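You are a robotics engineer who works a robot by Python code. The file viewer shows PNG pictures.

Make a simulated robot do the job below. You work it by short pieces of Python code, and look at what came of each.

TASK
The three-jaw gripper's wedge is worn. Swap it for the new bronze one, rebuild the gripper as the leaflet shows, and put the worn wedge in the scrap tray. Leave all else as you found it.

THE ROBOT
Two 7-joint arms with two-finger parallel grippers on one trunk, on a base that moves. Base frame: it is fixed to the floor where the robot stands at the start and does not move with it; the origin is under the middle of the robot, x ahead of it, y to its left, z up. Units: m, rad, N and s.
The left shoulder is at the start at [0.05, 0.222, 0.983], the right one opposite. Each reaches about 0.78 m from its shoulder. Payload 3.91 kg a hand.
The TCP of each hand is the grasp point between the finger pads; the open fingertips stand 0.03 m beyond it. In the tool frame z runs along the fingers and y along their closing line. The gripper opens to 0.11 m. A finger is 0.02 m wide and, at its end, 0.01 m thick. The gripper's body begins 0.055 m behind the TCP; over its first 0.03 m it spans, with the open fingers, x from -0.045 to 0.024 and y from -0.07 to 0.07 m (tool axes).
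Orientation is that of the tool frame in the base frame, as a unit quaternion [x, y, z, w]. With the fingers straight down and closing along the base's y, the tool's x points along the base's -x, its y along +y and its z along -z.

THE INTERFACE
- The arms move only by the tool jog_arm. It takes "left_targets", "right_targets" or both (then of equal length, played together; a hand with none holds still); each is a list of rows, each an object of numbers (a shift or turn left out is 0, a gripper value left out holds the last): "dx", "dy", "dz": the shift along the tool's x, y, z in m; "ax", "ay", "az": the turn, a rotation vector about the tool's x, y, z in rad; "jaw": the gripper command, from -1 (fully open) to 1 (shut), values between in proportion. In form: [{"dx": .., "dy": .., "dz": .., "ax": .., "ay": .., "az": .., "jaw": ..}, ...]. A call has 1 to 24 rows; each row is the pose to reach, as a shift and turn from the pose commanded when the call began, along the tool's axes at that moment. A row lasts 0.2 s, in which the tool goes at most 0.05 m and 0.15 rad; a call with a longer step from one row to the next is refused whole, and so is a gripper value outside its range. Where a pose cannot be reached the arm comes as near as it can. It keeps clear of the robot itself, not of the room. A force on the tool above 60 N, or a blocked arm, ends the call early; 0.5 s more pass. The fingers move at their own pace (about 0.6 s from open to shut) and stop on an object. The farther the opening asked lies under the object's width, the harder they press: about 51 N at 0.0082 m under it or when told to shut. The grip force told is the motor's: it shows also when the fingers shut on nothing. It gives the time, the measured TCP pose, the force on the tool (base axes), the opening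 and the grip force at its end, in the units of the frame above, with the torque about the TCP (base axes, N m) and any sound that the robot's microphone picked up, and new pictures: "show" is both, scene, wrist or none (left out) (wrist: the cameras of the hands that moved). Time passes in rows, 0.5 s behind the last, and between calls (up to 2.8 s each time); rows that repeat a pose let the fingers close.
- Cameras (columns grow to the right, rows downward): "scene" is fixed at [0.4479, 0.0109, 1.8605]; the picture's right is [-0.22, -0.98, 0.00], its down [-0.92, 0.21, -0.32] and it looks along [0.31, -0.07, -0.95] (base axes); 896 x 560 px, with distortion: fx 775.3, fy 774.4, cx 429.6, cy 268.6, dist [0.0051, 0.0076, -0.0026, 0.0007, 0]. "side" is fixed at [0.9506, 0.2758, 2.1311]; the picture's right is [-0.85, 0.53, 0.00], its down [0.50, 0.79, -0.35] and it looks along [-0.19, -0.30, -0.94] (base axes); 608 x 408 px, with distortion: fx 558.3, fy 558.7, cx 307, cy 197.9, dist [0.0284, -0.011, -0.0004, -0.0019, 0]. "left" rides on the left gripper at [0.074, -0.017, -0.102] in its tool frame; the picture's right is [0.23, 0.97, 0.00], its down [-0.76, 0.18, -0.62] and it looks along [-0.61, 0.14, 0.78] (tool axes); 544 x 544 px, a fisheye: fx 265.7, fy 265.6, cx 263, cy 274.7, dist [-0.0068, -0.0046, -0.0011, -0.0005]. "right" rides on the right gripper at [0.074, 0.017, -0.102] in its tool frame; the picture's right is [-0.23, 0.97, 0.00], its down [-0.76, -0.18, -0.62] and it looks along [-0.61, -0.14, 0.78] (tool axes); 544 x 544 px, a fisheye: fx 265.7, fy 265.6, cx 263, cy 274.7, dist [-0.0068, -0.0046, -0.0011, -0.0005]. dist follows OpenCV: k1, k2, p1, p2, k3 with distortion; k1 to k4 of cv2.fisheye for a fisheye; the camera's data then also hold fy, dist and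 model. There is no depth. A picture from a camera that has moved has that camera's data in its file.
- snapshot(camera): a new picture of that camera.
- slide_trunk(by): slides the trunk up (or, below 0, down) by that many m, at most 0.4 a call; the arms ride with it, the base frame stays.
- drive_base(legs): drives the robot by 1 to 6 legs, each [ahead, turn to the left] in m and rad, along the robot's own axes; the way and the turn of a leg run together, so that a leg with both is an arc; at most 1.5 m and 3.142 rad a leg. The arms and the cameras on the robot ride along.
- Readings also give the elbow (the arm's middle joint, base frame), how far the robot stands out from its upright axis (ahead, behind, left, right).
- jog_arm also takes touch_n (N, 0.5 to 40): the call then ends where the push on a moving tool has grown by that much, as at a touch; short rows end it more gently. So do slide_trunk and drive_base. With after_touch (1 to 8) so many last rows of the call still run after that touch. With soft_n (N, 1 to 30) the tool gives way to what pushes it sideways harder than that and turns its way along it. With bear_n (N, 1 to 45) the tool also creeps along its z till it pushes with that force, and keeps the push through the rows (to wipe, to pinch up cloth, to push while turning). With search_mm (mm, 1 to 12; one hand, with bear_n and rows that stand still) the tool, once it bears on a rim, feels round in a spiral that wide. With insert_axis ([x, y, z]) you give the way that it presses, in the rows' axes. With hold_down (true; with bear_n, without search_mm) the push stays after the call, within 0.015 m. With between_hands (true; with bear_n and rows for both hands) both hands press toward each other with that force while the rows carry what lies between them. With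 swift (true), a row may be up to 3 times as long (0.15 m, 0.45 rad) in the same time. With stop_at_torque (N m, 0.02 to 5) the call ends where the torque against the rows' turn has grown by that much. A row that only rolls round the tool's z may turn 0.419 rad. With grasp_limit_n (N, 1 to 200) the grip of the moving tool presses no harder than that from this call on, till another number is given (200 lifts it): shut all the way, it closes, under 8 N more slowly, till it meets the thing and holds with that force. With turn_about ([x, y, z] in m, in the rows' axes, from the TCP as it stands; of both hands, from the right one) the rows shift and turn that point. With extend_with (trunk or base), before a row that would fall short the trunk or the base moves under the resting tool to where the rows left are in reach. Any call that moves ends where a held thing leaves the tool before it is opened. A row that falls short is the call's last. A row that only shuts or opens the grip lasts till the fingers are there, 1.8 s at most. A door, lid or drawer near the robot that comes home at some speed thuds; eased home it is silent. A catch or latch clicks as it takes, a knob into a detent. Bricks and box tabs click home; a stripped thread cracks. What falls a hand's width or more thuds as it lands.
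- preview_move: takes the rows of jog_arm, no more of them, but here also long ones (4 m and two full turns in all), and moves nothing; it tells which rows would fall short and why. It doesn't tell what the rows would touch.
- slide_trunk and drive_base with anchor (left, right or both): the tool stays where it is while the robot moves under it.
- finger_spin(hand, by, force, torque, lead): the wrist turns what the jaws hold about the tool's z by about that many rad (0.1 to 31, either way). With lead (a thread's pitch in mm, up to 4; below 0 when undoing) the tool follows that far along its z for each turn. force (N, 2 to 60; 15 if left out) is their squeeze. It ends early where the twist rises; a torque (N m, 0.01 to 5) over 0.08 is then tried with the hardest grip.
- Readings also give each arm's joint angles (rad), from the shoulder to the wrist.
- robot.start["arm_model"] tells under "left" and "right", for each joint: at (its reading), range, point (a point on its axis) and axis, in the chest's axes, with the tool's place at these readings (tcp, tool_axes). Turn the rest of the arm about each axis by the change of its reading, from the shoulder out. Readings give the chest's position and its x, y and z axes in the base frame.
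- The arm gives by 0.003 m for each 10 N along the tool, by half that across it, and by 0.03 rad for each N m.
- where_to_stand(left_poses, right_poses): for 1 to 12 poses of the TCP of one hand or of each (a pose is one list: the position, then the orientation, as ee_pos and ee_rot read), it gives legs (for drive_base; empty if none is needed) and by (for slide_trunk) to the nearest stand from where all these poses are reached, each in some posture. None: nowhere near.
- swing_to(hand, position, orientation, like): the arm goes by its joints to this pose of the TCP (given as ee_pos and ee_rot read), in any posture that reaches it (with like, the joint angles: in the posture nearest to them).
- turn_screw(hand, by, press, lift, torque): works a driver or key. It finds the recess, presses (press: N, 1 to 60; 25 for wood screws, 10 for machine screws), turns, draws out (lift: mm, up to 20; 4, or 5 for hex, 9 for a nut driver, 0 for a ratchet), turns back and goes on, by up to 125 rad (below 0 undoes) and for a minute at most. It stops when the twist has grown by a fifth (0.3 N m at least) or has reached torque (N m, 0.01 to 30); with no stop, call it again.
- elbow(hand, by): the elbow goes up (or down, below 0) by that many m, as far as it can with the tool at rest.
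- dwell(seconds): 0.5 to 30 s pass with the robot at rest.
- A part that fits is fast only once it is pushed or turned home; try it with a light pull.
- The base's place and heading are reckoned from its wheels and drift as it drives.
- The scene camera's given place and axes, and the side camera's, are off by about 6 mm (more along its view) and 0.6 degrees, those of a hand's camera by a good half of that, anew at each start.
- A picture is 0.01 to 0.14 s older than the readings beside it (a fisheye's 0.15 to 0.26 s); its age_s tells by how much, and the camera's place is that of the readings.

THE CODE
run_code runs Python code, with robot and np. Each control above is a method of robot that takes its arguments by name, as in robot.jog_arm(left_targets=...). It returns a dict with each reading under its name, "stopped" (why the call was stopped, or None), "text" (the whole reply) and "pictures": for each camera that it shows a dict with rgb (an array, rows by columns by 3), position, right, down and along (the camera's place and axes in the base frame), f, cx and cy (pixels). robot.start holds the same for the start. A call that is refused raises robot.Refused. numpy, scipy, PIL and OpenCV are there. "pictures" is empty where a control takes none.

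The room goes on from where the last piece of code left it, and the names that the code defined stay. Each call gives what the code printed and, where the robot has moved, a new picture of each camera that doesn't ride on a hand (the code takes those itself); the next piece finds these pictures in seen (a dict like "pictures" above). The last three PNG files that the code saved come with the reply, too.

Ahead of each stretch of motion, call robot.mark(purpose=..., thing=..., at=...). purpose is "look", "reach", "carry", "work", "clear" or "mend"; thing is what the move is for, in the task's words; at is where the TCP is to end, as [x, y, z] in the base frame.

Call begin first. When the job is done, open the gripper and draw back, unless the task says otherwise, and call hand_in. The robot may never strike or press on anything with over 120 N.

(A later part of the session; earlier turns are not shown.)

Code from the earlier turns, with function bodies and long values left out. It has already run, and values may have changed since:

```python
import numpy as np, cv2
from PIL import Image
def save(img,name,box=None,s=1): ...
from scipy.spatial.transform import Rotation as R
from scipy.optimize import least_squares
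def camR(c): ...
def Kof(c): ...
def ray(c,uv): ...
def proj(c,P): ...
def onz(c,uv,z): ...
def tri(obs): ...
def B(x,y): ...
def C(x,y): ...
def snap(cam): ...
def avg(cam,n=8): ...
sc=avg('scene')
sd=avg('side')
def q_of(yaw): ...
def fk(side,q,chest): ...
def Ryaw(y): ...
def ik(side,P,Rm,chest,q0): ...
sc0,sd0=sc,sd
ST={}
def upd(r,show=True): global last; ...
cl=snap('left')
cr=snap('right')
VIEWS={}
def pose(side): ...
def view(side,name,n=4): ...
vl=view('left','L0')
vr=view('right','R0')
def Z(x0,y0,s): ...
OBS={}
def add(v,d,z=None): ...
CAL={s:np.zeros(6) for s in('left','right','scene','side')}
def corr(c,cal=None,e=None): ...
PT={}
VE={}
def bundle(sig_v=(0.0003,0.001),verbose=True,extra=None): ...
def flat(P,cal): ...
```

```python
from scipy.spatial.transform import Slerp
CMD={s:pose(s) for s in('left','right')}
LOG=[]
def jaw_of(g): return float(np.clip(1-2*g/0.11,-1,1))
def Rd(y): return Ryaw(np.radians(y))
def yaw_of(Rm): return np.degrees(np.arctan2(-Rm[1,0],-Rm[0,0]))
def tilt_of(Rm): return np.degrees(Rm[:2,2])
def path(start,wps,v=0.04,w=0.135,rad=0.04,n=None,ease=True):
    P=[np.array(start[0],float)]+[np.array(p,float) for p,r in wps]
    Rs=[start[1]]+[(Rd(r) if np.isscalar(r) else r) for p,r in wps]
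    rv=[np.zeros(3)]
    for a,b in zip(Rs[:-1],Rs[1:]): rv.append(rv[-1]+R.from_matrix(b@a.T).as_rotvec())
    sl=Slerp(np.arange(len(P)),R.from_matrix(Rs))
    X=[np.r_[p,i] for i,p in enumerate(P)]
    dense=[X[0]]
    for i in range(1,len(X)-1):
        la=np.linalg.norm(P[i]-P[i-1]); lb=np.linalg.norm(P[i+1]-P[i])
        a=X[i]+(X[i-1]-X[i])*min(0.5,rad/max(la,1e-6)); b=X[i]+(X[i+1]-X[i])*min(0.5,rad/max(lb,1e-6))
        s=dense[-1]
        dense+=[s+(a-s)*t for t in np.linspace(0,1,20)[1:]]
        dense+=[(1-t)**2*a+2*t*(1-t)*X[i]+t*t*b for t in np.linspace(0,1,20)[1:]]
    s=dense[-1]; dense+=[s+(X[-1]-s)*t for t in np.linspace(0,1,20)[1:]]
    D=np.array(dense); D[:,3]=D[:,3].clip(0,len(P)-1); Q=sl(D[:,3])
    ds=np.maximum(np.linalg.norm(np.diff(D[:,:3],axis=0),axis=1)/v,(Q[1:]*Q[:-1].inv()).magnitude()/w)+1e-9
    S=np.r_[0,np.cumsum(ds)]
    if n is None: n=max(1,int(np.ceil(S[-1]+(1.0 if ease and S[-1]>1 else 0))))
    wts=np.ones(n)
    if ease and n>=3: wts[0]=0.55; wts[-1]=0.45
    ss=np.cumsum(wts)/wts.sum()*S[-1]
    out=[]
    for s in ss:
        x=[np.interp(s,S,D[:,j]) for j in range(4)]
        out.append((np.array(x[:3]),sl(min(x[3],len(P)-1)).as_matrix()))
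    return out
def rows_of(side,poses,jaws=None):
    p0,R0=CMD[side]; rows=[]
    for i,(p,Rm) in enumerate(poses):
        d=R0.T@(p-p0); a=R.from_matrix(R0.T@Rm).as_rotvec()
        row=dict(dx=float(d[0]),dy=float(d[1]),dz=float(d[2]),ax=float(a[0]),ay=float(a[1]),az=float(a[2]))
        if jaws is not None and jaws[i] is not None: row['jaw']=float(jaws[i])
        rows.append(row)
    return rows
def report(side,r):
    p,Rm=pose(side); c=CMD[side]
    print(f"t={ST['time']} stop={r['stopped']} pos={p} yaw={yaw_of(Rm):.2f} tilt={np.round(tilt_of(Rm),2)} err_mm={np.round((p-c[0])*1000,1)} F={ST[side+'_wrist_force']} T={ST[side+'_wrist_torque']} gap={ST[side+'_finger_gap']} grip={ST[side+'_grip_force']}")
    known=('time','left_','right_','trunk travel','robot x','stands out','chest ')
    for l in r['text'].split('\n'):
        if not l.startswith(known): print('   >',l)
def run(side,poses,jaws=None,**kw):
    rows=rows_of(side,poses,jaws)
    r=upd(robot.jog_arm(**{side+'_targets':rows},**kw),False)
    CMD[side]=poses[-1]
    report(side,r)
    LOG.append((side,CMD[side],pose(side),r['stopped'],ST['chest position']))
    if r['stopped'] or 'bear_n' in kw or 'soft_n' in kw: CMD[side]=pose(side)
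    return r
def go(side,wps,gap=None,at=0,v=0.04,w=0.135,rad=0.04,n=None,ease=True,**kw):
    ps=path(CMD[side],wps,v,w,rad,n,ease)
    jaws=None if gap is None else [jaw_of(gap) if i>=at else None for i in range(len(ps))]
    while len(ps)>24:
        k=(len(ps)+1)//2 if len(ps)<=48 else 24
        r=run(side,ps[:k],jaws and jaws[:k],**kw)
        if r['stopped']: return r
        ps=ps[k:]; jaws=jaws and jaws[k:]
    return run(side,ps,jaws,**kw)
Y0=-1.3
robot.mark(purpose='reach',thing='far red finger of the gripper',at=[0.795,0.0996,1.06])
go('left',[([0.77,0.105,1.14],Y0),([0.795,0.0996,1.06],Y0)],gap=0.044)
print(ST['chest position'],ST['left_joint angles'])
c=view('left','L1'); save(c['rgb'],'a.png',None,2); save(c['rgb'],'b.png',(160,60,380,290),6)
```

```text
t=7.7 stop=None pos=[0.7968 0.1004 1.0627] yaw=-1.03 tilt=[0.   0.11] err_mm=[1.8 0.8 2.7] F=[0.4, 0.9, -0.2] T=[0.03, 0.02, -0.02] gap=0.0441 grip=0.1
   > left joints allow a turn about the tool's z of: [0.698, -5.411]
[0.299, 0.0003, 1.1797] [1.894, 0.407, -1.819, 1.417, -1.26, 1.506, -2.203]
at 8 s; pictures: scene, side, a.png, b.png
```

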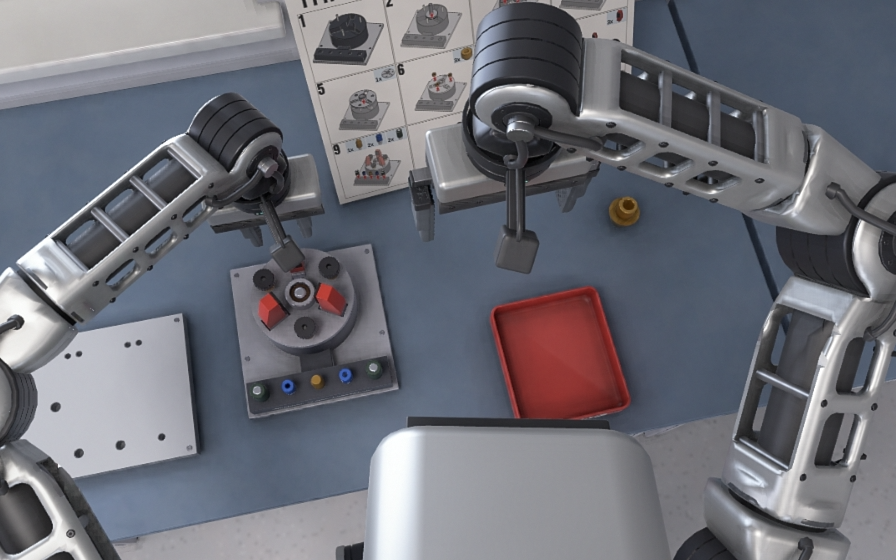

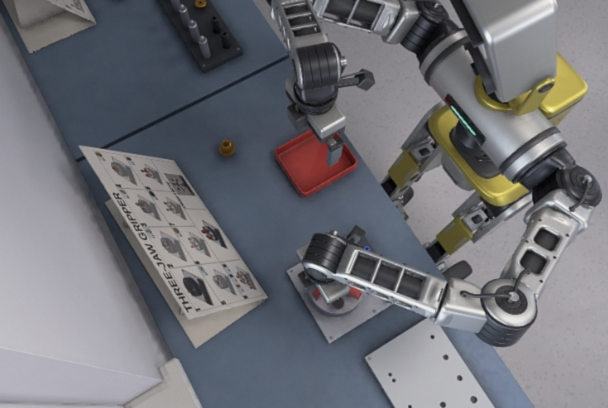

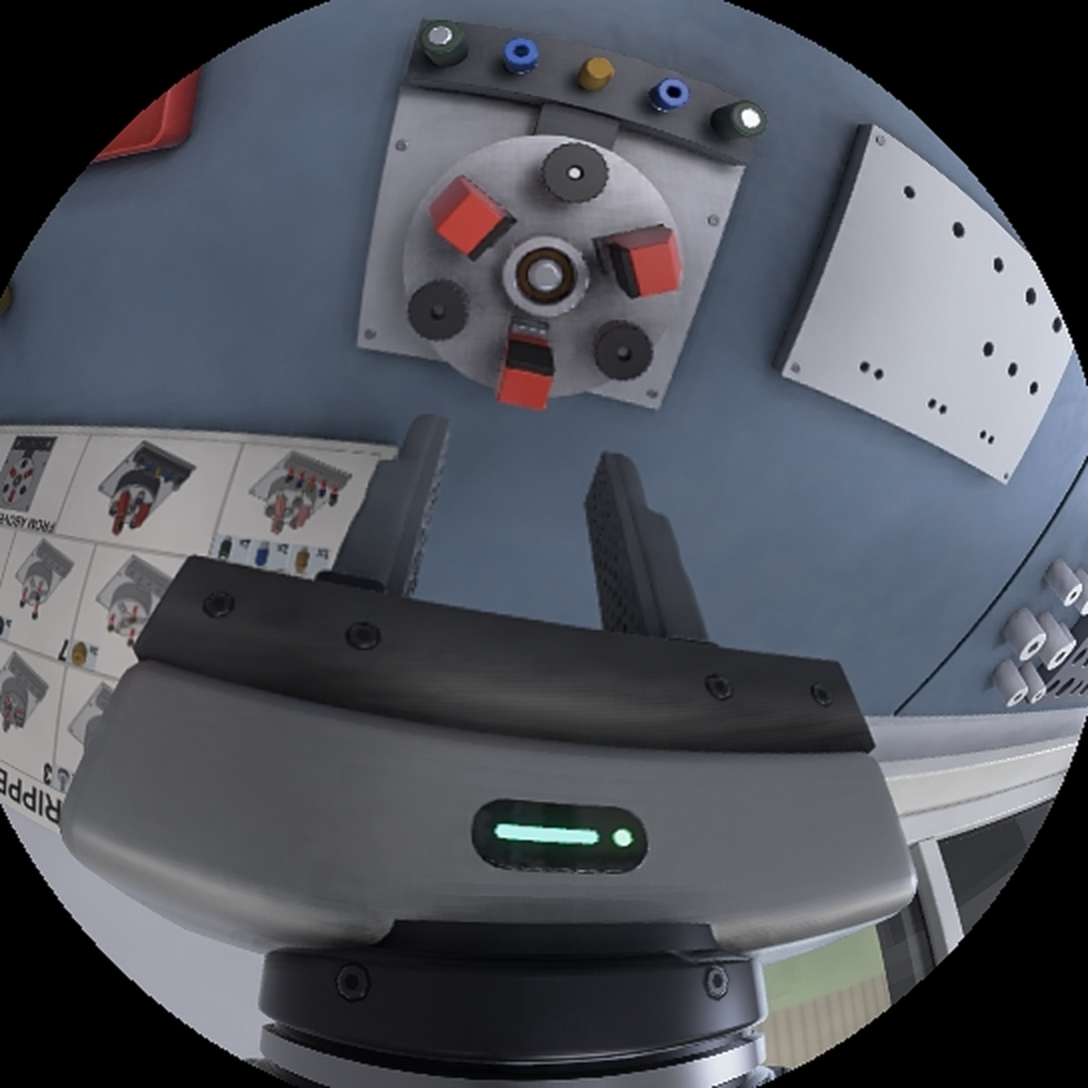

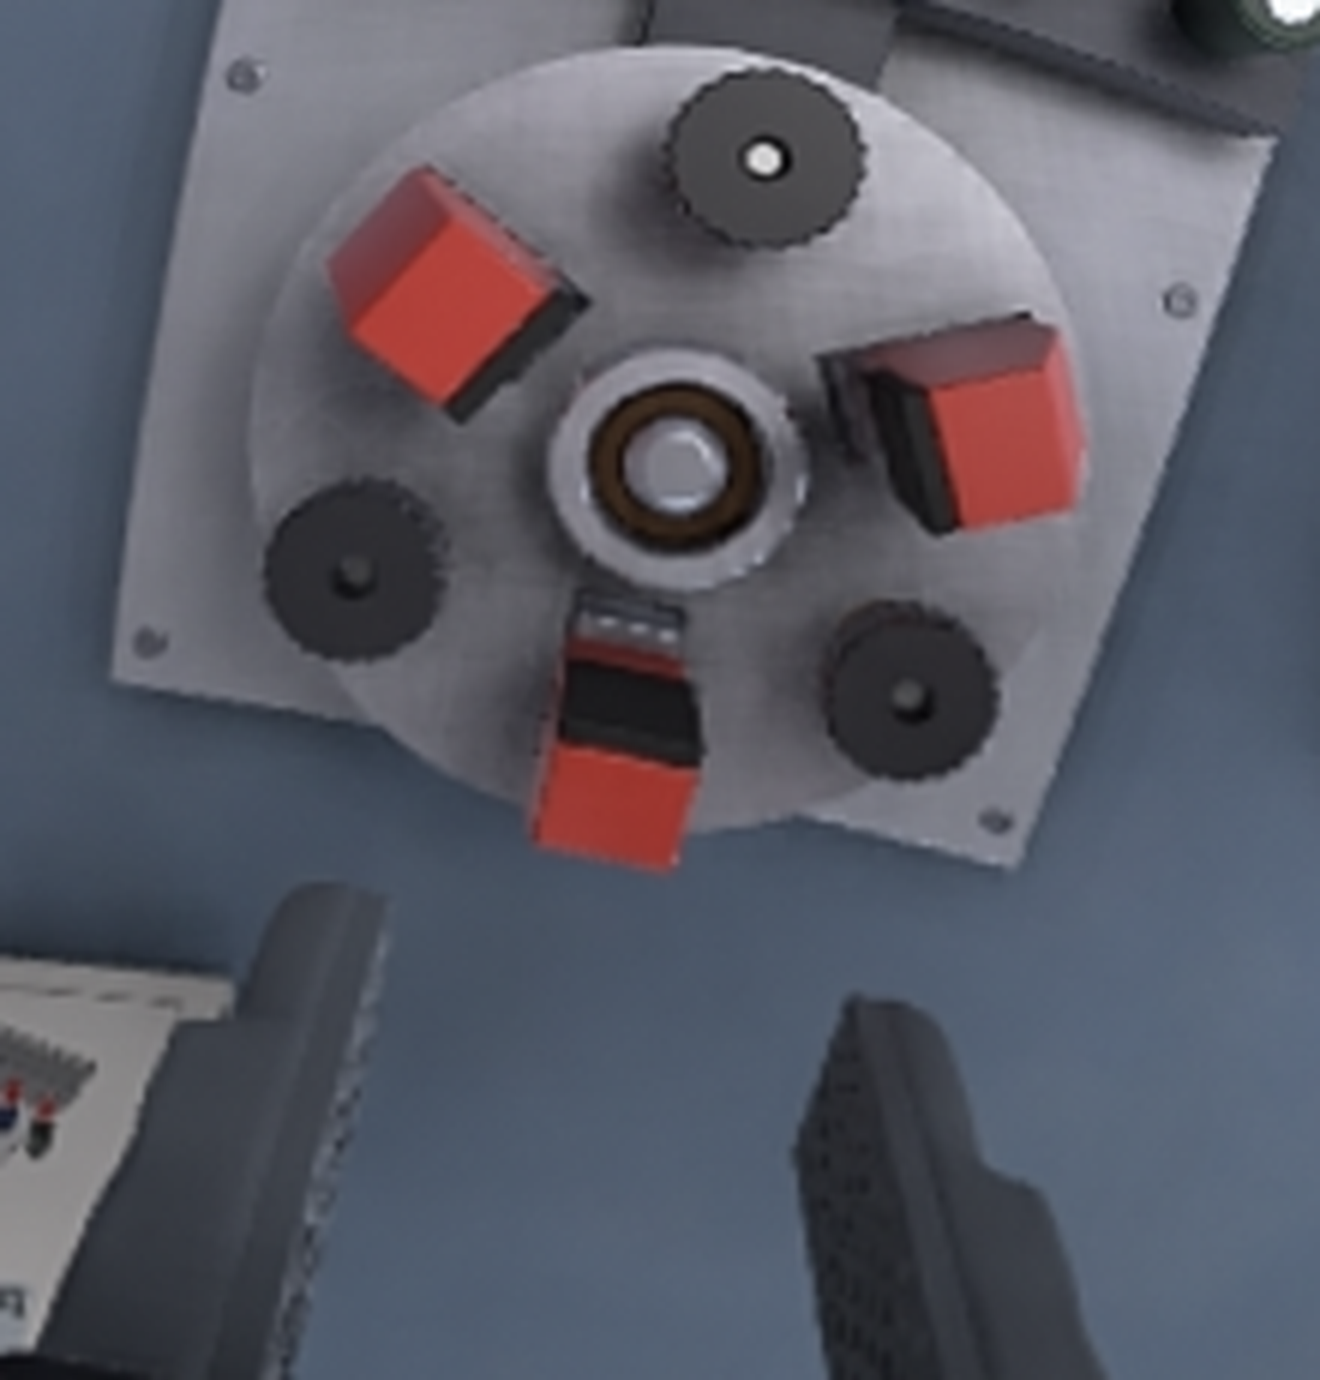

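```python
from scipy.ndimage import map_coordinates, gaussian_filter1d
from PIL import ImageDraw
def cam(name): return corr(VIEWS[name],None,VE.get(name))
def samp(c,P,ch=None):
    uv=proj(c,P.reshape(-1,3)); img=c['rgb']
    if ch is None: g=img.mean(2)
    else: g=img@np.array(ch,float)
    return map_coordinates(g,[uv[:,1],uv[:,0]],order=3,mode='nearest').reshape(P.shape[:-1])
def circ(c,ctr,r,pol=0,win=0.0015,ch=None,arc=None,fixr=False,it=3,n=72):
    ctr=np.array(ctr,float).copy(); r0=r
    th=np.linspace(0,2*np.pi,n,endpoint=False) if arc is None else np.radians(np.linspace(arc[0],arc[1],n))
    U=np.c_[np.cos(th),np.sin(th),0*th]
    for k in range(it):
        rr=r+np.linspace(-win,win,41); rr=np.maximum(rr,0)
        g=samp(c,ctr+U[:,None,:]*rr[None,:,None],ch)
        d=gaussian_filter1d(g,1.5,axis=1,order=1,mode='nearest'); d=np.abs(d) if pol==0 else d*pol
        j=d[:,1:-1].argmax(1)+1; ii=np.arange(len(j))
        a,b,e=d[ii,j-1],d[ii,j],d[ii,j+1]; off=np.clip((a-e)/(2*(a-2*b+e)-1e-9),-1,1)
        re=r-win+(j+off)*win/20
        E=ctr+U*re[:,None]; wt=np.sqrt(np.clip(b/np.median(b),0,1))
        s=least_squares(lambda x:wt*(np.hypot(E[:,0]-x[0],E[:,1]-x[1])-(r0 if fixr else x[2]))*1000,[ctr[0],ctr[1],r],loss='cauchy',f_scale=0.2,x_scale=0.001)
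        ctr[:2]=s.x[:2]; r=r0 if fixr else s.x[2]
    return ctr,r,np.median(np.abs(s.fun))
def ortho(c,ctr,half,name,px=1000,grid=0.01,marks=None,gain=1):
    u=np.linspace(half,-half,px); X,Yy=np.meshgrid(u,u,indexing='ij')
    P=np.stack([ctr[0]+X,ctr[1]+Yy,0*X+ctr[2]],-1)
    uv=proj(c,P.reshape(-1,3)).reshape(px,px,2).astype(np.float32)
    im=Image.fromarray((cv2.remap(c['rgb'].astype(np.float32),uv[...,0],uv[...,1],cv2.INTER_CUBIC)*gain).clip(0,255).astype(np.uint8))
    d=ImageDraw.Draw(im); tp=lambda x,y:((half-(y-ctr[1]))/(2*half)*(px-1),(half-(x-ctr[0]))/(2*half)*(px-1))
    if grid:
        for x in np.arange(np.ceil((ctr[0]-half)/grid)*grid,ctr[0]+half,grid):
            d.text((2,tp(x,0)[1]-5),'%.3f'%x,fill=(255,255,0))
            for y in np.arange(np.ceil((ctr[1]-half)/grid)*grid,ctr[1]+half,grid):
                a,b=tp(x,y); d.line([a-3,b,a+3,b],fill=(0,255,0)); d.line([a,b-3,a,b+3],fill=(0,255,0))
        for y in np.arange(np.ceil((ctr[1]-half)/grid)*grid,ctr[1]+half,grid): d.text((tp(0,y)[0]-12,2),'%.3f'%y,fill=(255,255,0))
    for m in marks or []:
        a,b=tp(m[0],m[1]); rr=m[2]/(2*half)*px; d.ellipse([a-rr,b-rr,a+rr,b+rr],outline=(0,255,255))
    if name: im.save(name)
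    return im
def over(c,name,box,s,lines=(),pts=(),gain=1):
    im=Image.fromarray((c['rgb']*gain).clip(0,255).astype(np.uint8)).crop(box); im=im.resize((int(im.width*s),int(im.height*s)),Image.LANCZOS)
    d=ImageDraw.Draw(im); T=lambda P:[tuple((u-np.array(box[:2])+.5)*s-.5) for u in proj(c,np.array(P).reshape(-1,3))]
    for L in lines: d.line(T(L),fill=(0,255,0))
    for p in pts:
        a,b=T(p)[0]; d.line([a-4,b,a+4,b],fill=(0,255,255)); d.line([a,b-4,a,b+4],fill=(0,255,255))
    if name: im.save(name)
    return im
def ring(ctr,r): 
    t=np.linspace(0,2*np.pi,60); return np.array(ctr)+np.c_[r*np.cos(t),r*np.sin(t),0*t]
over(cam('L1'),'a.png',(170,0,544,260),4,pts=list(PT.values()))
save((VIEWS['L1']['rgb']*1.6).clip(0,255),'b.png',(185,195,335,285),10)
save((VIEWS['L0']['rgb']*1.6).clip(0,255),'c.png',(130,185,390,285),6)
```

```text
at 8 s; pictures: a.png, b.png, c.png
```

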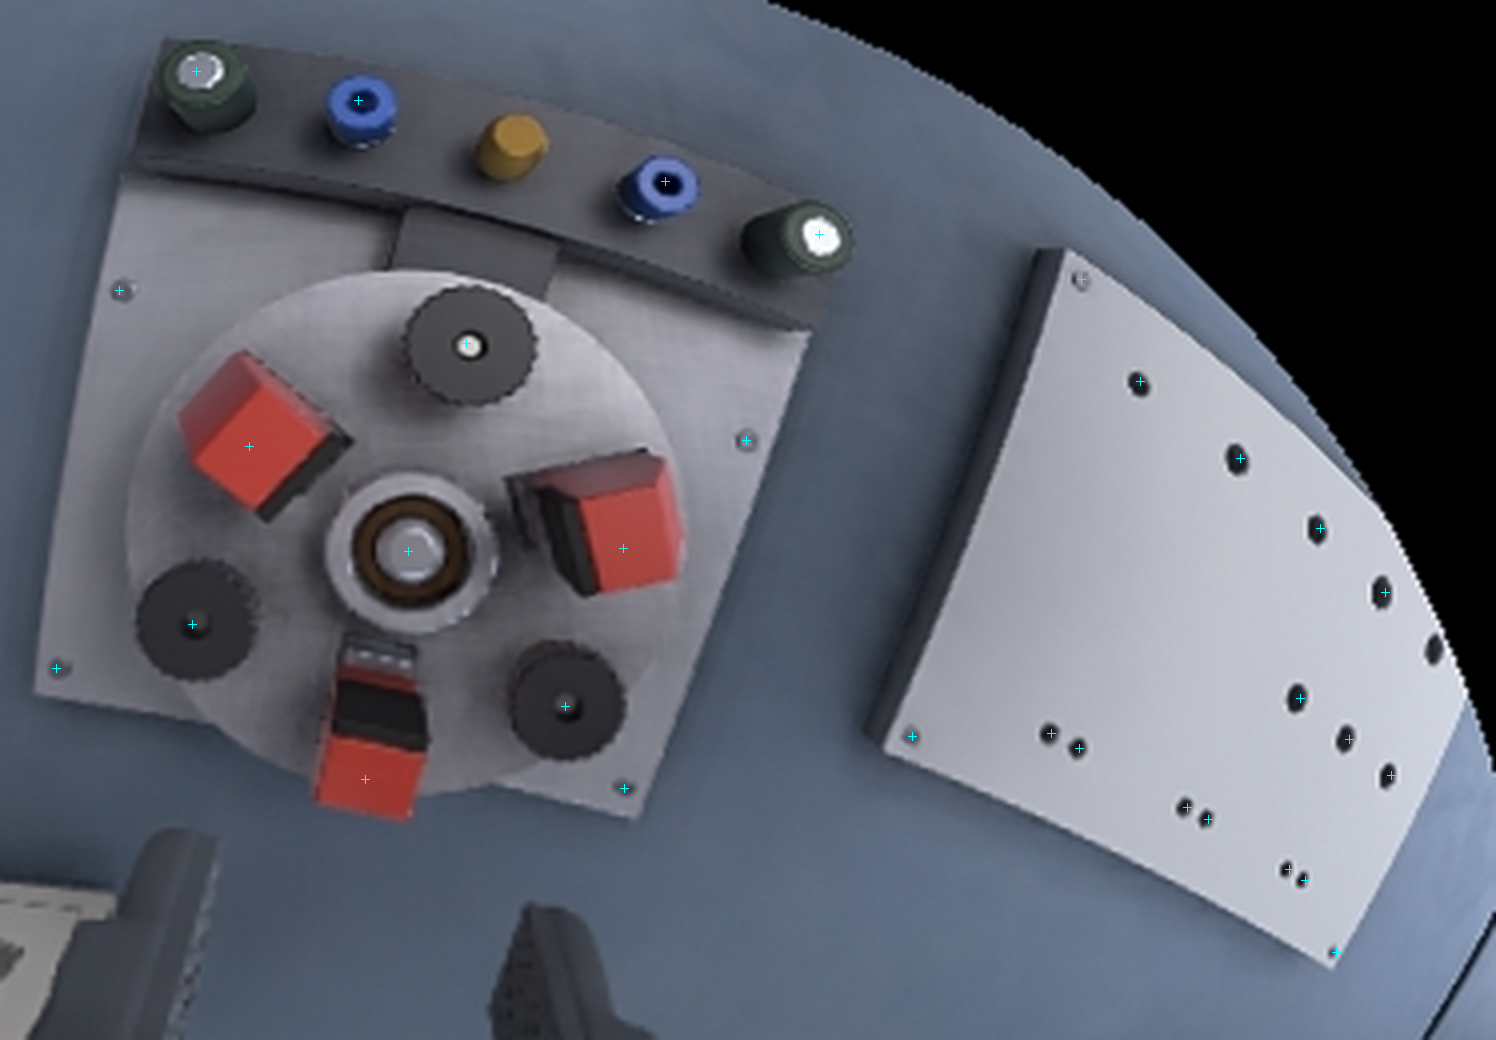

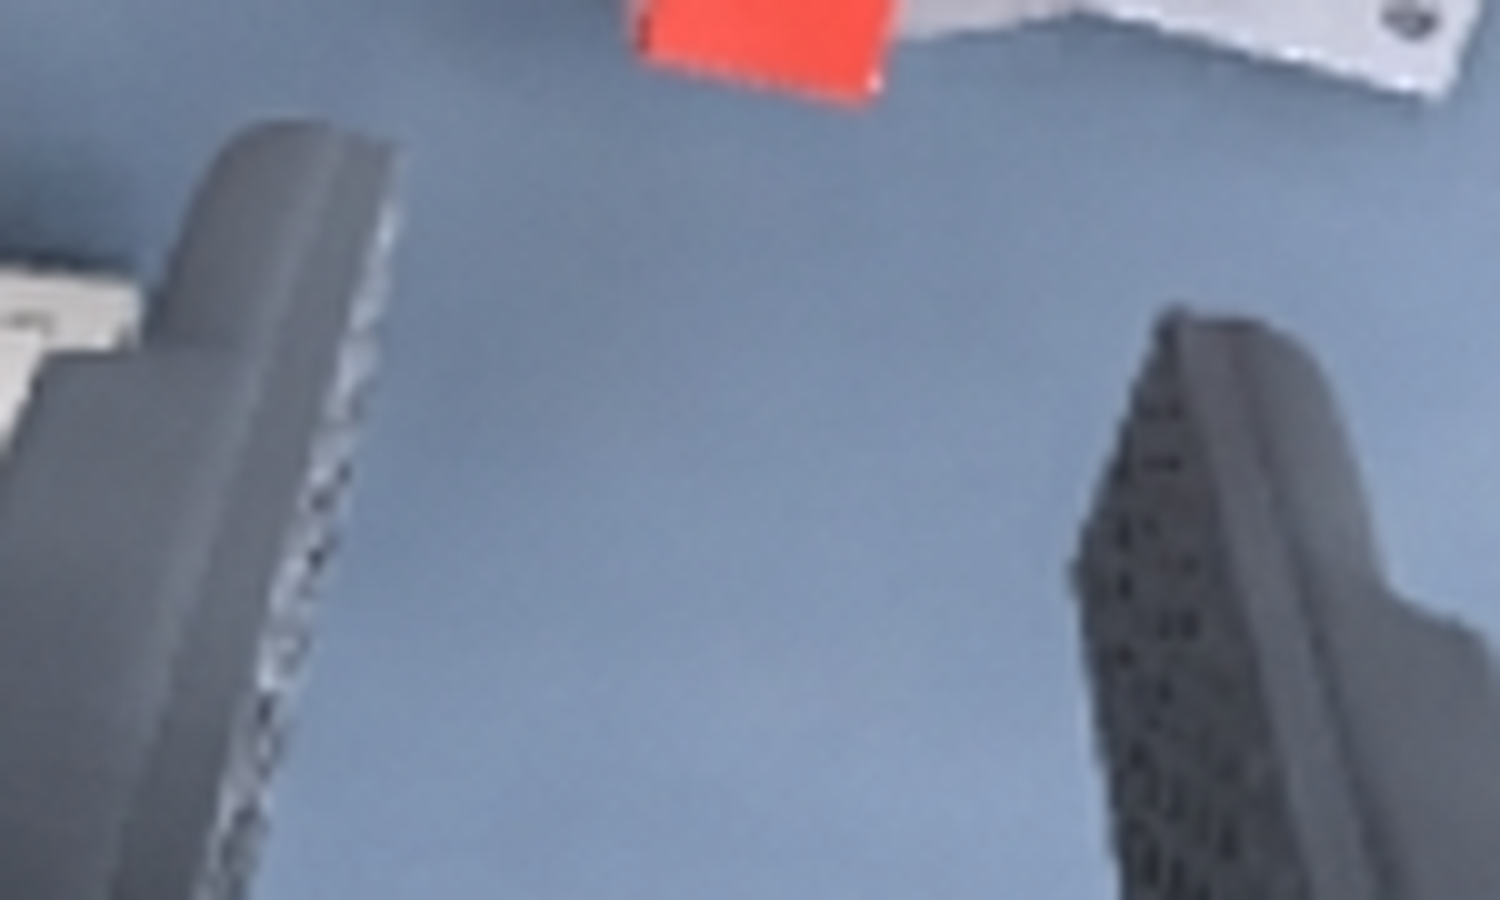

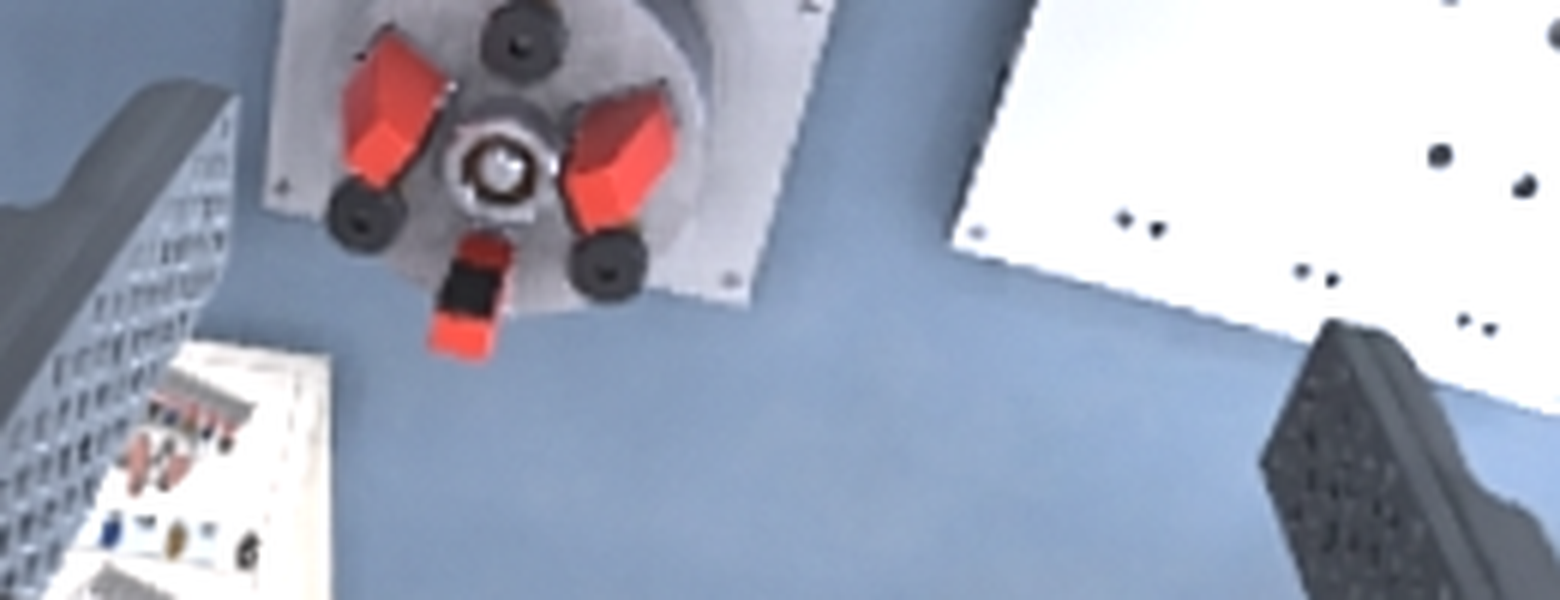

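```python
RAD=dict(a1=.0035,a2=.0035,b1=.0035,b2=.0035,c1=.0035,c2=.0035,h1=.0043,h2=.0055,h3=.0055,h4=.007,m1=.0058,m2=.0058,m3=.0058)
def auto(v,keys,verbose=True,win=0.002):
    c=cam(v); out={}
    for k in keys:
        try:
            ctr,r,res=circ(c,PT[k],RAD[k],POL.get(k,1),win=win)
        except Exception as e: print(k,e); continue
        OBS[(v,k)]=proj(c,ctr); out[k]=(np.round((ctr-PT[k])[:2]*1000,1).tolist(),round(r*1000,2),round(res,2))
    if verbose: print(v,out)
POL={}
for k in 'scrNR scrNL scrFR scrFL pNR pFR pFL pNL'.split(): RAD[k]=0.003
hs='a1 a2 b1 b2 c1 c2 h1 h2 h3 h4 m1 m2 m3'.split()
auto('L1',hs); auto('L0',hs); auto('S0',[h for h in hs if h!='m3'])
add('L1',dict(scrNR=(245,76),scrNL=(1180,300),scrFR=(149,641),scrFL=(996,821),rod=(676,465),fF=(617,807),fL=(1005,450),fR=(447,312)),Z(160,60,6))
add('L1',dict(gR=(200,71),gL=(821,236),bR=(363,102),bL=(668,183),pNR=(1080,279),pFR=(912,737)),Z(170,0,4))
for k in ('nutN','nutL','nutR'):
    RAD[k]=0.0125
    for v in ('L1','L0','S0','R0'): OBS.pop((v,k),None)
    OBS.pop(('D0',k),None)
add('L1',dict(nutN=(765,158),nutL=(912,696),nutR=(354,573)),Z(160,60,6))
add('S0',dict(nutN=(473,535),nutL=(266,292),nutR=(595,232)),Z(210,220,5))
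add('L0',dict(nutN=(342,432),nutR=(184,608),nutL=(428,657)),Z(160,120,6))
add('R0',dict(nutN=(584,496),nutR=(443,783),nutL=(727,757)),Z(310,70,7))
OBS.pop(('D0','fL'),None)
def mount(side):
    vs=[c for c in VIEWS.values() if c['side']==side]
    ps=[c['Rt'].T@(c['position']-c['tcp']) for c in vs]; Ms=[camR(c)@c['Rt'] for c in vs]
    c=robot.start['pictures'][side]; Rt=R.from_quat(robot.start[side+'_ee_rot']).as_matrix()
    ps.append(Rt.T@(c['position']-np.array(robot.start[side+'_ee_pos']))); Ms.append(camR(c)@Rt)
    M=R.from_matrix(Ms).mean().as_matrix()
    d={k:v for k,v in vs[0].items() if k!='rgb'}; d['position']=np.mean(ps,0); d['right'],d['down'],d['along']=M
    return d,np.array(ps)
ML,ps=mount('left'); print(ps)
TIPS={'left':[],'right':[]}
z=Z(185,195,10); TIPS['left']+=[((1,-1,.0441),z(405,143)),((1,1,.0441),z(1165,303)),((-1,1,.0441),z(1066,572))]
z=Z(130,185,6); TIPS['left']+=[((1,-1,.11),z(240,95)),((-1,-1,.11),z(228,268)),((1,1,.11),z(1326,318)),((-1,1,.11),z(1257,463))]
def tipres(side,M,cal,hx=0.01,zt=0.03):
    P=np.array([[a*hx,b*g/2,zt] for (a,b,g),uv in TIPS[side]]); uv=np.array([u for _,u in TIPS[side]])
    return proj(corr(M,cal),P)-uv
print(tipres('left',ML,CAL['left']))
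bundle(extra=flat)
print(tipres('left',ML,CAL['left']))
for k in 'rod fF fL fR nutN nutL nutR a1 a2 scrNR'.split(): print(k,PT[k])
```

```text
L1 {'a1': ([0.4, -1.2], np.float64(3.66), np.float64(0.12)), 'a2': ([0.5, -1.0], np.float64(3.54), np.float64(0.08)), 'b1': ([0.5, -2.0], np.float64(3.63), np.float64(0.12)), 'b2': ([0.3, -2.2], np.float64(3.5), np.float64(0.11)), 'c1': ([0.5, -2.8], np.float64(3.46), np.float64(0.16)), 'c2': ([0.5, -3.2], np.float64(3.34), np.float64(0.23)), 'h1': ([1.3, -0.8], np.float64(4.12), np.float64(0.18)), 'h2': ([1.3, -1.5], np.float64(5.52), np.float64(0.13)), 'h3': ([1.6, -2.0], np.float64(5.45), np.float64(0.1)), 'h4': ([1.3, -2.3], np.float64(6.97), np.float64(0.25)), 'm1': ([0.8, -2.1], np.float64(5.83), np.float64(0.13)), 'm2': ([0.9, -2.7], np.float64(5.83), np.float64(0.15)), 'm3': ([1.4, -3.1], np.float64(5.76), np.float64(0.17))}
L0 {'a1': ([0.1, 0.9], np.float64(2.61), np.float64(0.16)), 'a2': ([-0.3, -0.3], np.float64(2.6), np.float64(0.12)), 'b1': ([0.3, 0.2], np.float64(3.5), np.float64(0.12)), 'b2': ([0.3, -0.5], np.float64(2.67), np.float64(0.11)), 'c1': ([0.2, 0.4], np.float64(2.9), np.float64(0.16)), 'c2': ([0.3, -0.4], np.float64(3.0), np.float64(0.18)), 'h1': ([0.3, 0.2], np.float64(3.95), np.float64(0.22)), 'h2': ([0.4, 0.4], np.float64(5.29), np.float64(0.13)), 'h3': ([0.2, 0.0], np.float64(5.1), np.float64(0.08)), 'h4': ([-0.1, -0.1], np.float64(6.78), np.float64(0.13)), 'm1': ([0.2, 0.0], np.float64(5.38), np.float64(0.1)), 'm2': ([0.1, -0.0], np.float64(5.44), np.float64(0.19)), 'm3': ([0.5, 0.7], np.float64(5.37), np.float64(0.25))}
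S0 {'a1': ([-0.2, -0.1], np.float64(3.67), np.float64(0.08)), 'a2': ([-0.2, -0.1], np.float64(3.75), np.float64(0.11)), 'b1': ([-0.2, 0.1], np.float64(3.77), np.float64(0.08)), 'b2': ([-0.2, 0.0], np.float64(3.61), np.float64(0.12)), 'c1': ([-0.0, -0.2], np.float64(3.75), np.float64(0.12)), 'c2': ([-0.2, -0.0], np.float64(3.57), np.float64(0.07)), 'h1': ([-0.2, 0.1], np.float64(4.2), np.float64(0.07)), 'h2': ([-0.2, -0.1], np.float64(5.66), np.float64(0.11)), 'h3': ([-0.0, -0.1], np.float64(5.59), np.float64(0.1)), 'h4': ([-0.2, -0.1], np.float64(7.09), np.float64(0.11)), 'm1': ([-0.1, -0.1], np.float64(6.01), np.float64(0.1)), 'm2': ([-0.1, 0.1], np.float64(5.95), np.float64(0.1))}
[[ 0.0739 -0.0162 -0.1022]
 [ 0.0743 -0.0177 -0.1007]
 [ 0.0729 -0.0171 -0.1021]]
[[-0.4634 -4.002 ]
 [-0.6588 -4.1961]
 [-0.4491 -3.0191]
 [-1.2116 -4.967 ]
 [-0.7413 -3.6684]
 [ 0.4477 -4.3468]
 [-0.058  -2.6612]]
D0 rms 0.12 worst gR 0.28 e None
L0 rms 0.2 worst wedge 0.78 e [ 0.1 -0.  -0.   0.  -0.6  0. ]
L1 rms 0.13 worst pNR 0.53 e [-0.   0.1 -0.  -0.1  0.7 -0. ]
R0 rms 0.15 worst fL 0.77 e [-0.  -0.   0.  -0.  -0.1 -0.1]
S0 rms 0.15 worst nutL 0.48 e None
left [ 2.   4.6 -2.6 -2.3  2.9  0.2]
right [-2.3 -2.6  2.3 -0.3 -2.4 -1.3]
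scene [ 1.5 -1.8 27.  -3.7 -1.2  0.2]
side [ 5.1 -1.5 -1.2 -6.6  1.5 -3.7]
[[-0.7683 -4.793 ]
 [-0.9282 -4.9916]
 [-0.7381 -3.7272]
 [-1.6088 -5.7349]
 [-1.2057 -4.3184]
 [ 0.141  -5.1363]
 [-0.3553 -3.3786]]
rod [0.7566 0.1018 0.9434]
fF [0.7939 0.1012 0.984 ]
fL [0.7395 0.135  0.9829]
fR [0.7376 0.0705 0.9858]
nutN [0.711  0.1029 0.9495]
nutL [0.7805 0.1412 0.9502]
nutR [0.7788 0.0614 0.9504]
a1 [0.7582 0.32   0.8743]
a2 [0.7586 0.3338 0.8743]
scrNR [0.7062 0.0159 0.8666]
at 8 s; pictures: none, as the robot has not moved
```

```python
def tipcost(side,M,cal):
    # marginalise tip depth and half width
    r0=tipres(side,M,cal).ravel(); J=np.c_[(tipres(side,M,cal,hx=0.0105).ravel()-r0),(tipres(side,M,cal,zt=0.031).ravel()-r0)]
    A=np.r_[J/0.4,np.eye(2)]; b=np.r_[r0/0.4,0,0]
    x=np.linalg.lstsq(A,-b,rcond=None)[0]; tipcost.x=x
    return A@x+b
def extra(P,cal):
    o=[flat(P,cal),tipcost('left',ML,cal['left'])]
    if TIPS['right']: o.append(tipcost('right',MR,cal['right']))
    return np.concatenate(o)
for k in ('fL','fR'):
    for v in ('S0','D0'): OBS.pop((v,k),None)
bundle(extra=extra)
print(tipcost('left',ML,CAL['left']).round(1),tipcost.x)
for k in 'rod fF fL fR nutN nutL nutR a1 a2 scrNR'.split(): print(k,PT[k])
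c=cam('L1'); z=Z(160,60,6)
print('top corners',onz(c,[z(555,742),z(700,766),z(676,872),z(535,846)],PT['fF'][2]))
for v in ('L1','L0','R0','S0'):
    print(v,[ (zz,np.round(circ(cam(v),[PT['rod'][0],PT['rod'][1],zz],0.018,-1,win=0.002)[0],4).tolist()) for zz in (0.94,0.95)])
def cov(v,zz,r=0.065,arc=(150,210)): return circ(cam(v),[PT['rod'][0],PT['rod'][1],zz],r,-1,win=0.004,arc=arc)
ortho(c,[0.757,0.102,PT['fF'][2]],0.06,'a.png'); ortho(c,[0.757,0.102,0.928],0.075,'b.png')
save(VIEWS['R0']['rgb']*1.0,'c.png',(340,125,440,210),12)
```

```text
D0 rms 0.12 worst h3 0.28 e None
L0 rms 0.2 worst wedge 0.79 e [ 0.1  0.  -0.  -0.  -0.5 -0. ]
L1 rms 0.13 worst pNR 0.53 e [-0.   0.1 -0.  -0.1  0.7 -0.1]
R0 rms 0.14 worst fL 0.78 e [-0.  -0.   0.   0.  -0.1 -0. ]
S0 rms 0.14 worst nutL 0.49 e None
left [ 1.4  2.1 -4.  -2.4  2.9  1. ]
right [-3.7 -4.5  1.3  0.4 -2.8 -0.9]
scene [ 3.2  0.2 26.8 -4.2 -1.4  0.9]
side [ 5.7 -3.3  0.2 -6.4  2.4 -3.4]
[ 0.7  1.4 -1.1  0.3  0.1  0.4 -0.8 -1.1  0.5 -0.6  0.4 -1.1  0.1  0.5 -0.6 -0. ] [-0.5668 -0.0442]
rod [0.7539 0.1008 0.9431]
fF [0.7912 0.1001 0.9837]
fL [0.7368 0.134  0.9821]
fR [0.7349 0.0695 0.9861]
nutN [0.7083 0.1018 0.9492]
nutL [0.7778 0.1401 0.9499]
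nutR [0.7761 0.0604 0.9502]
a1 [0.7557 0.3189 0.874 ]
a2 [0.756  0.3327 0.8741]
scrNR [0.7035 0.015  0.8663]
top corners [[0.7844 0.0912 0.9837]
 [0.7838 0.1089 0.9837]
 [0.7983 0.1092 0.9837]
 [0.7984 0.0914 0.9837]]
L1 [(0.94, [0.7551, 0.1013, 0.94]), (0.95, [0.7536, 0.1006, 0.95])]
L0 [(0.94, [0.7567, 0.1009, 0.94]), (0.95, [0.7516, 0.1018, 0.95])]
R0 [(0.94, [0.7552, 0.103, 0.94]), (0.95, [0.7518, 0.0984, 0.95])]
S0 [(0.94, [0.7549, 0.1015, 0.94]), (0.95, [0.7515, 0.1004, 0.95])]
at 8 s; pictures: a.png, b.png, c.png
```

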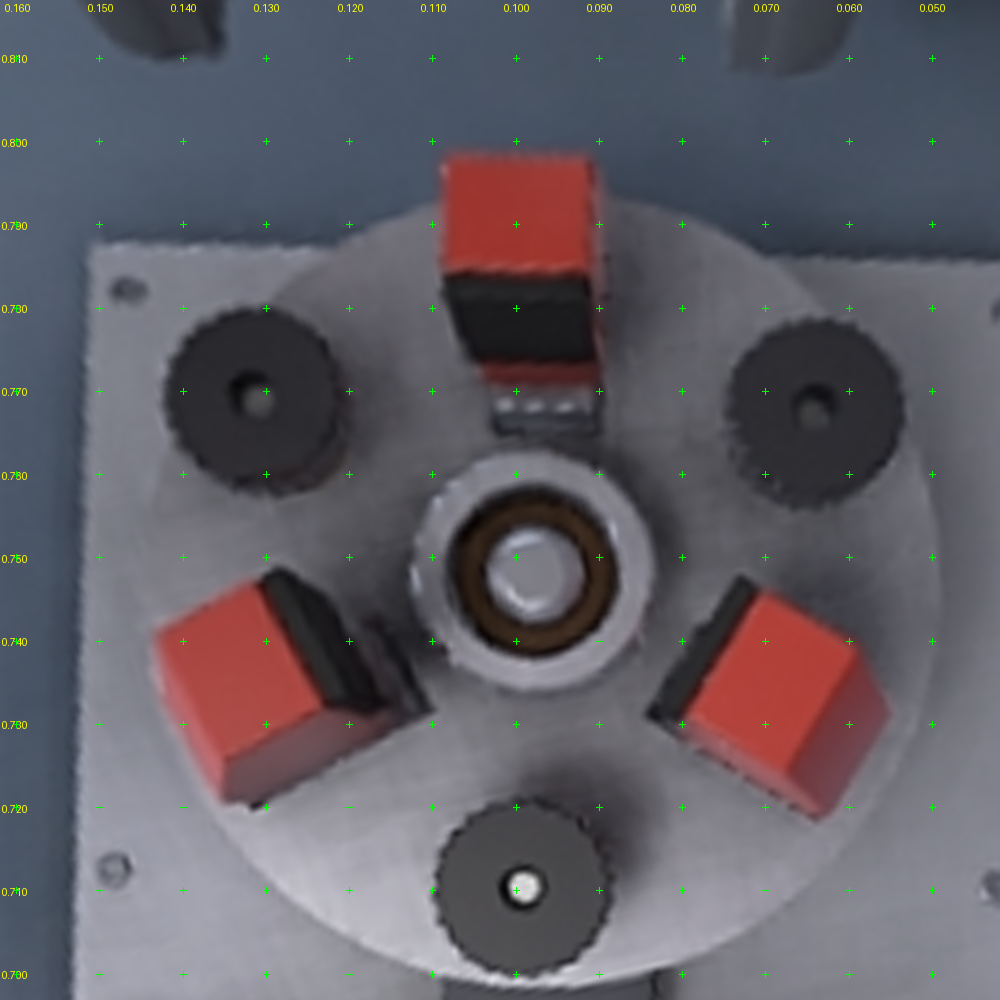

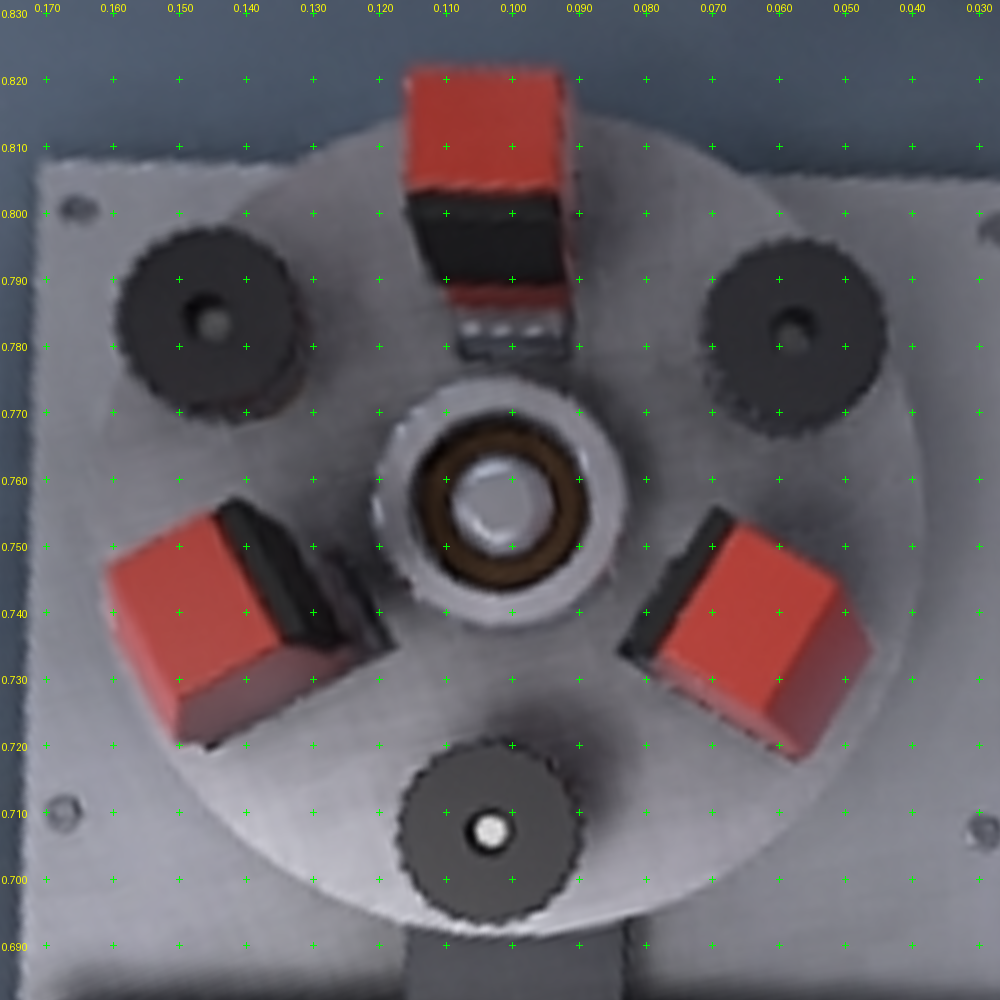

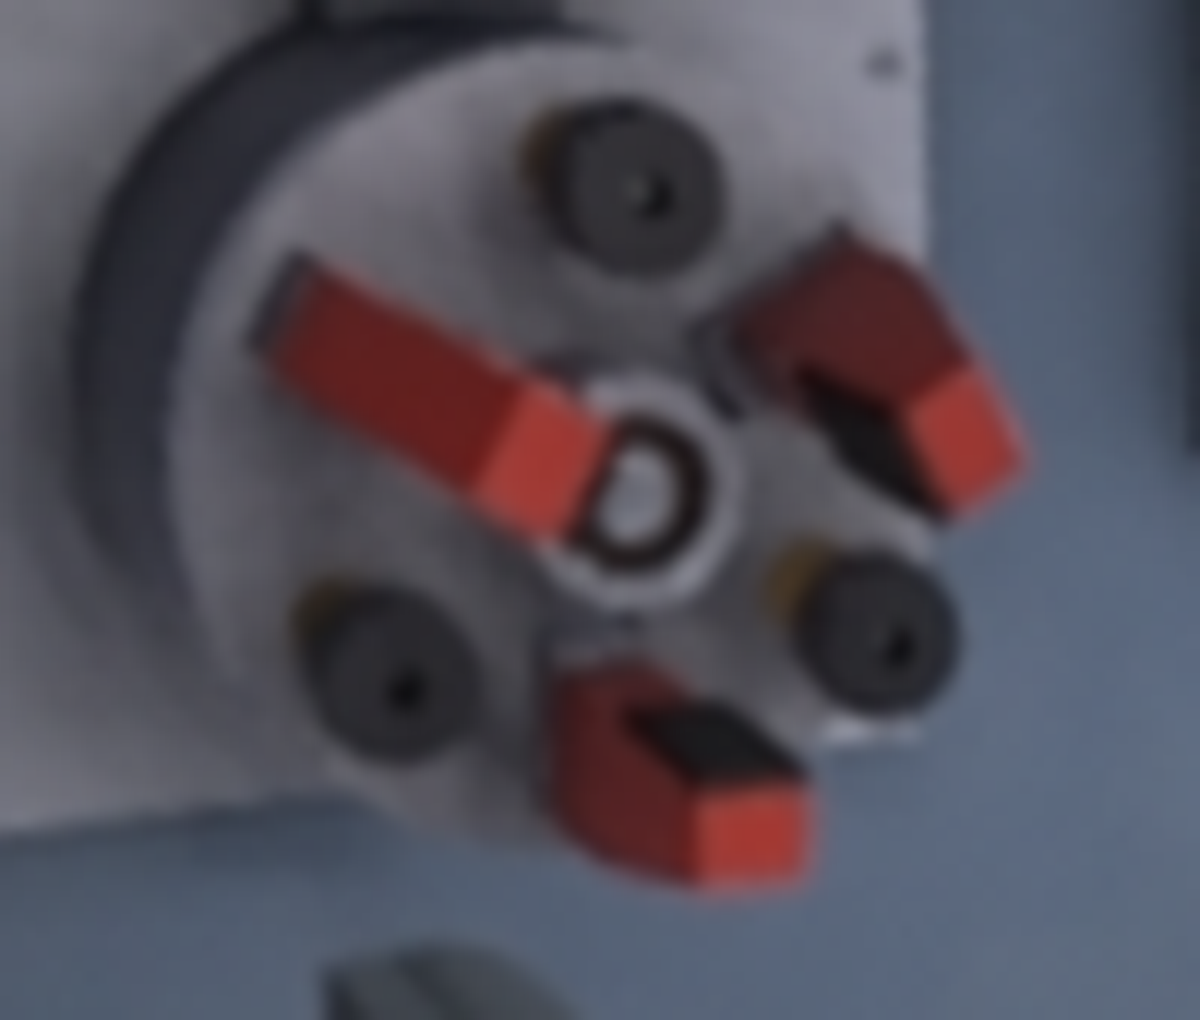

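```python
def pose_c(side,c=None):
    c=c or snap(side); M=ML if side=='left' else MR
    Rt=camR(c).T@camR(M); return np.array(c['position'])-Rt@M['position'],Rt
def rep2(side):
    p,Rm=pose_c(side); print('  camTCP',p,'yaw %.2f'%yaw_of(Rm),np.round(tilt_of(Rm),2),'vs CMD mm',np.round((p-CMD[side][0])*1000,1),'rot mrad',np.round(R.from_matrix(Rm@CMD[side][1].T).as_rotvec()*1000,1))
rep2('left')
pc=pose_c('left'); pm=pose('left')
CMD['left']=((pc[0]+pm[0])/2,R.from_matrix([pc[1],pm[1]]).mean().as_matrix())
CEN=np.array([0.7540,0.1009])
def polar(r,a,z): return np.array([CEN[0]+r*np.cos(np.radians(a+Y0)),CEN[1]+r*np.sin(np.radians(a+Y0)),z])
G={}
G['fF']=(polar(0.041,0,0.983),Rd(Y0))
robot.mark(purpose='reach',thing='far red finger of the gripper',at=G['fF'][0].tolist())
go('left',[G['fF']],gap=0.036,v=0.025); rep2('left')
c=view('left','L2'); 
def tool_pts(side,pts): 
    p,Rm=pose_c(side); return np.array(pts)@Rm.T+p
over(cam('L2'),'a.png',(140,40,400,330),5,pts=list(PT.values()))
```

```text
camTCP [0.7962 0.0995 1.0617] yaw -1.10 [-0.03  0.08] vs CMD mm [ 1.2 -0.1  1.7] rot mrad [1.4 0.5 3.5]
t=9.2 stop=None pos=[0.7939 0.1008 0.9806] yaw=-1.72 tilt=[-0.11  0.  ] err_mm=[-1.1  0.8 -2.4] F=[-0.4, -0.9, -0.9] T=[-0.01, 0.01, -0.03] gap=0.0355 grip=0.1
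   > left joints allow a turn about the tool's z of: [0.698, -5.411]
  camTCP [0.7945 0.1016 0.9794] yaw -1.63 [-0.02  0.16] vs CMD mm [-0.5  1.6 -3.6] rot mrad [ 2.7  0.4 -5.7]
at 9 s; pictures: scene, side, a.png
```

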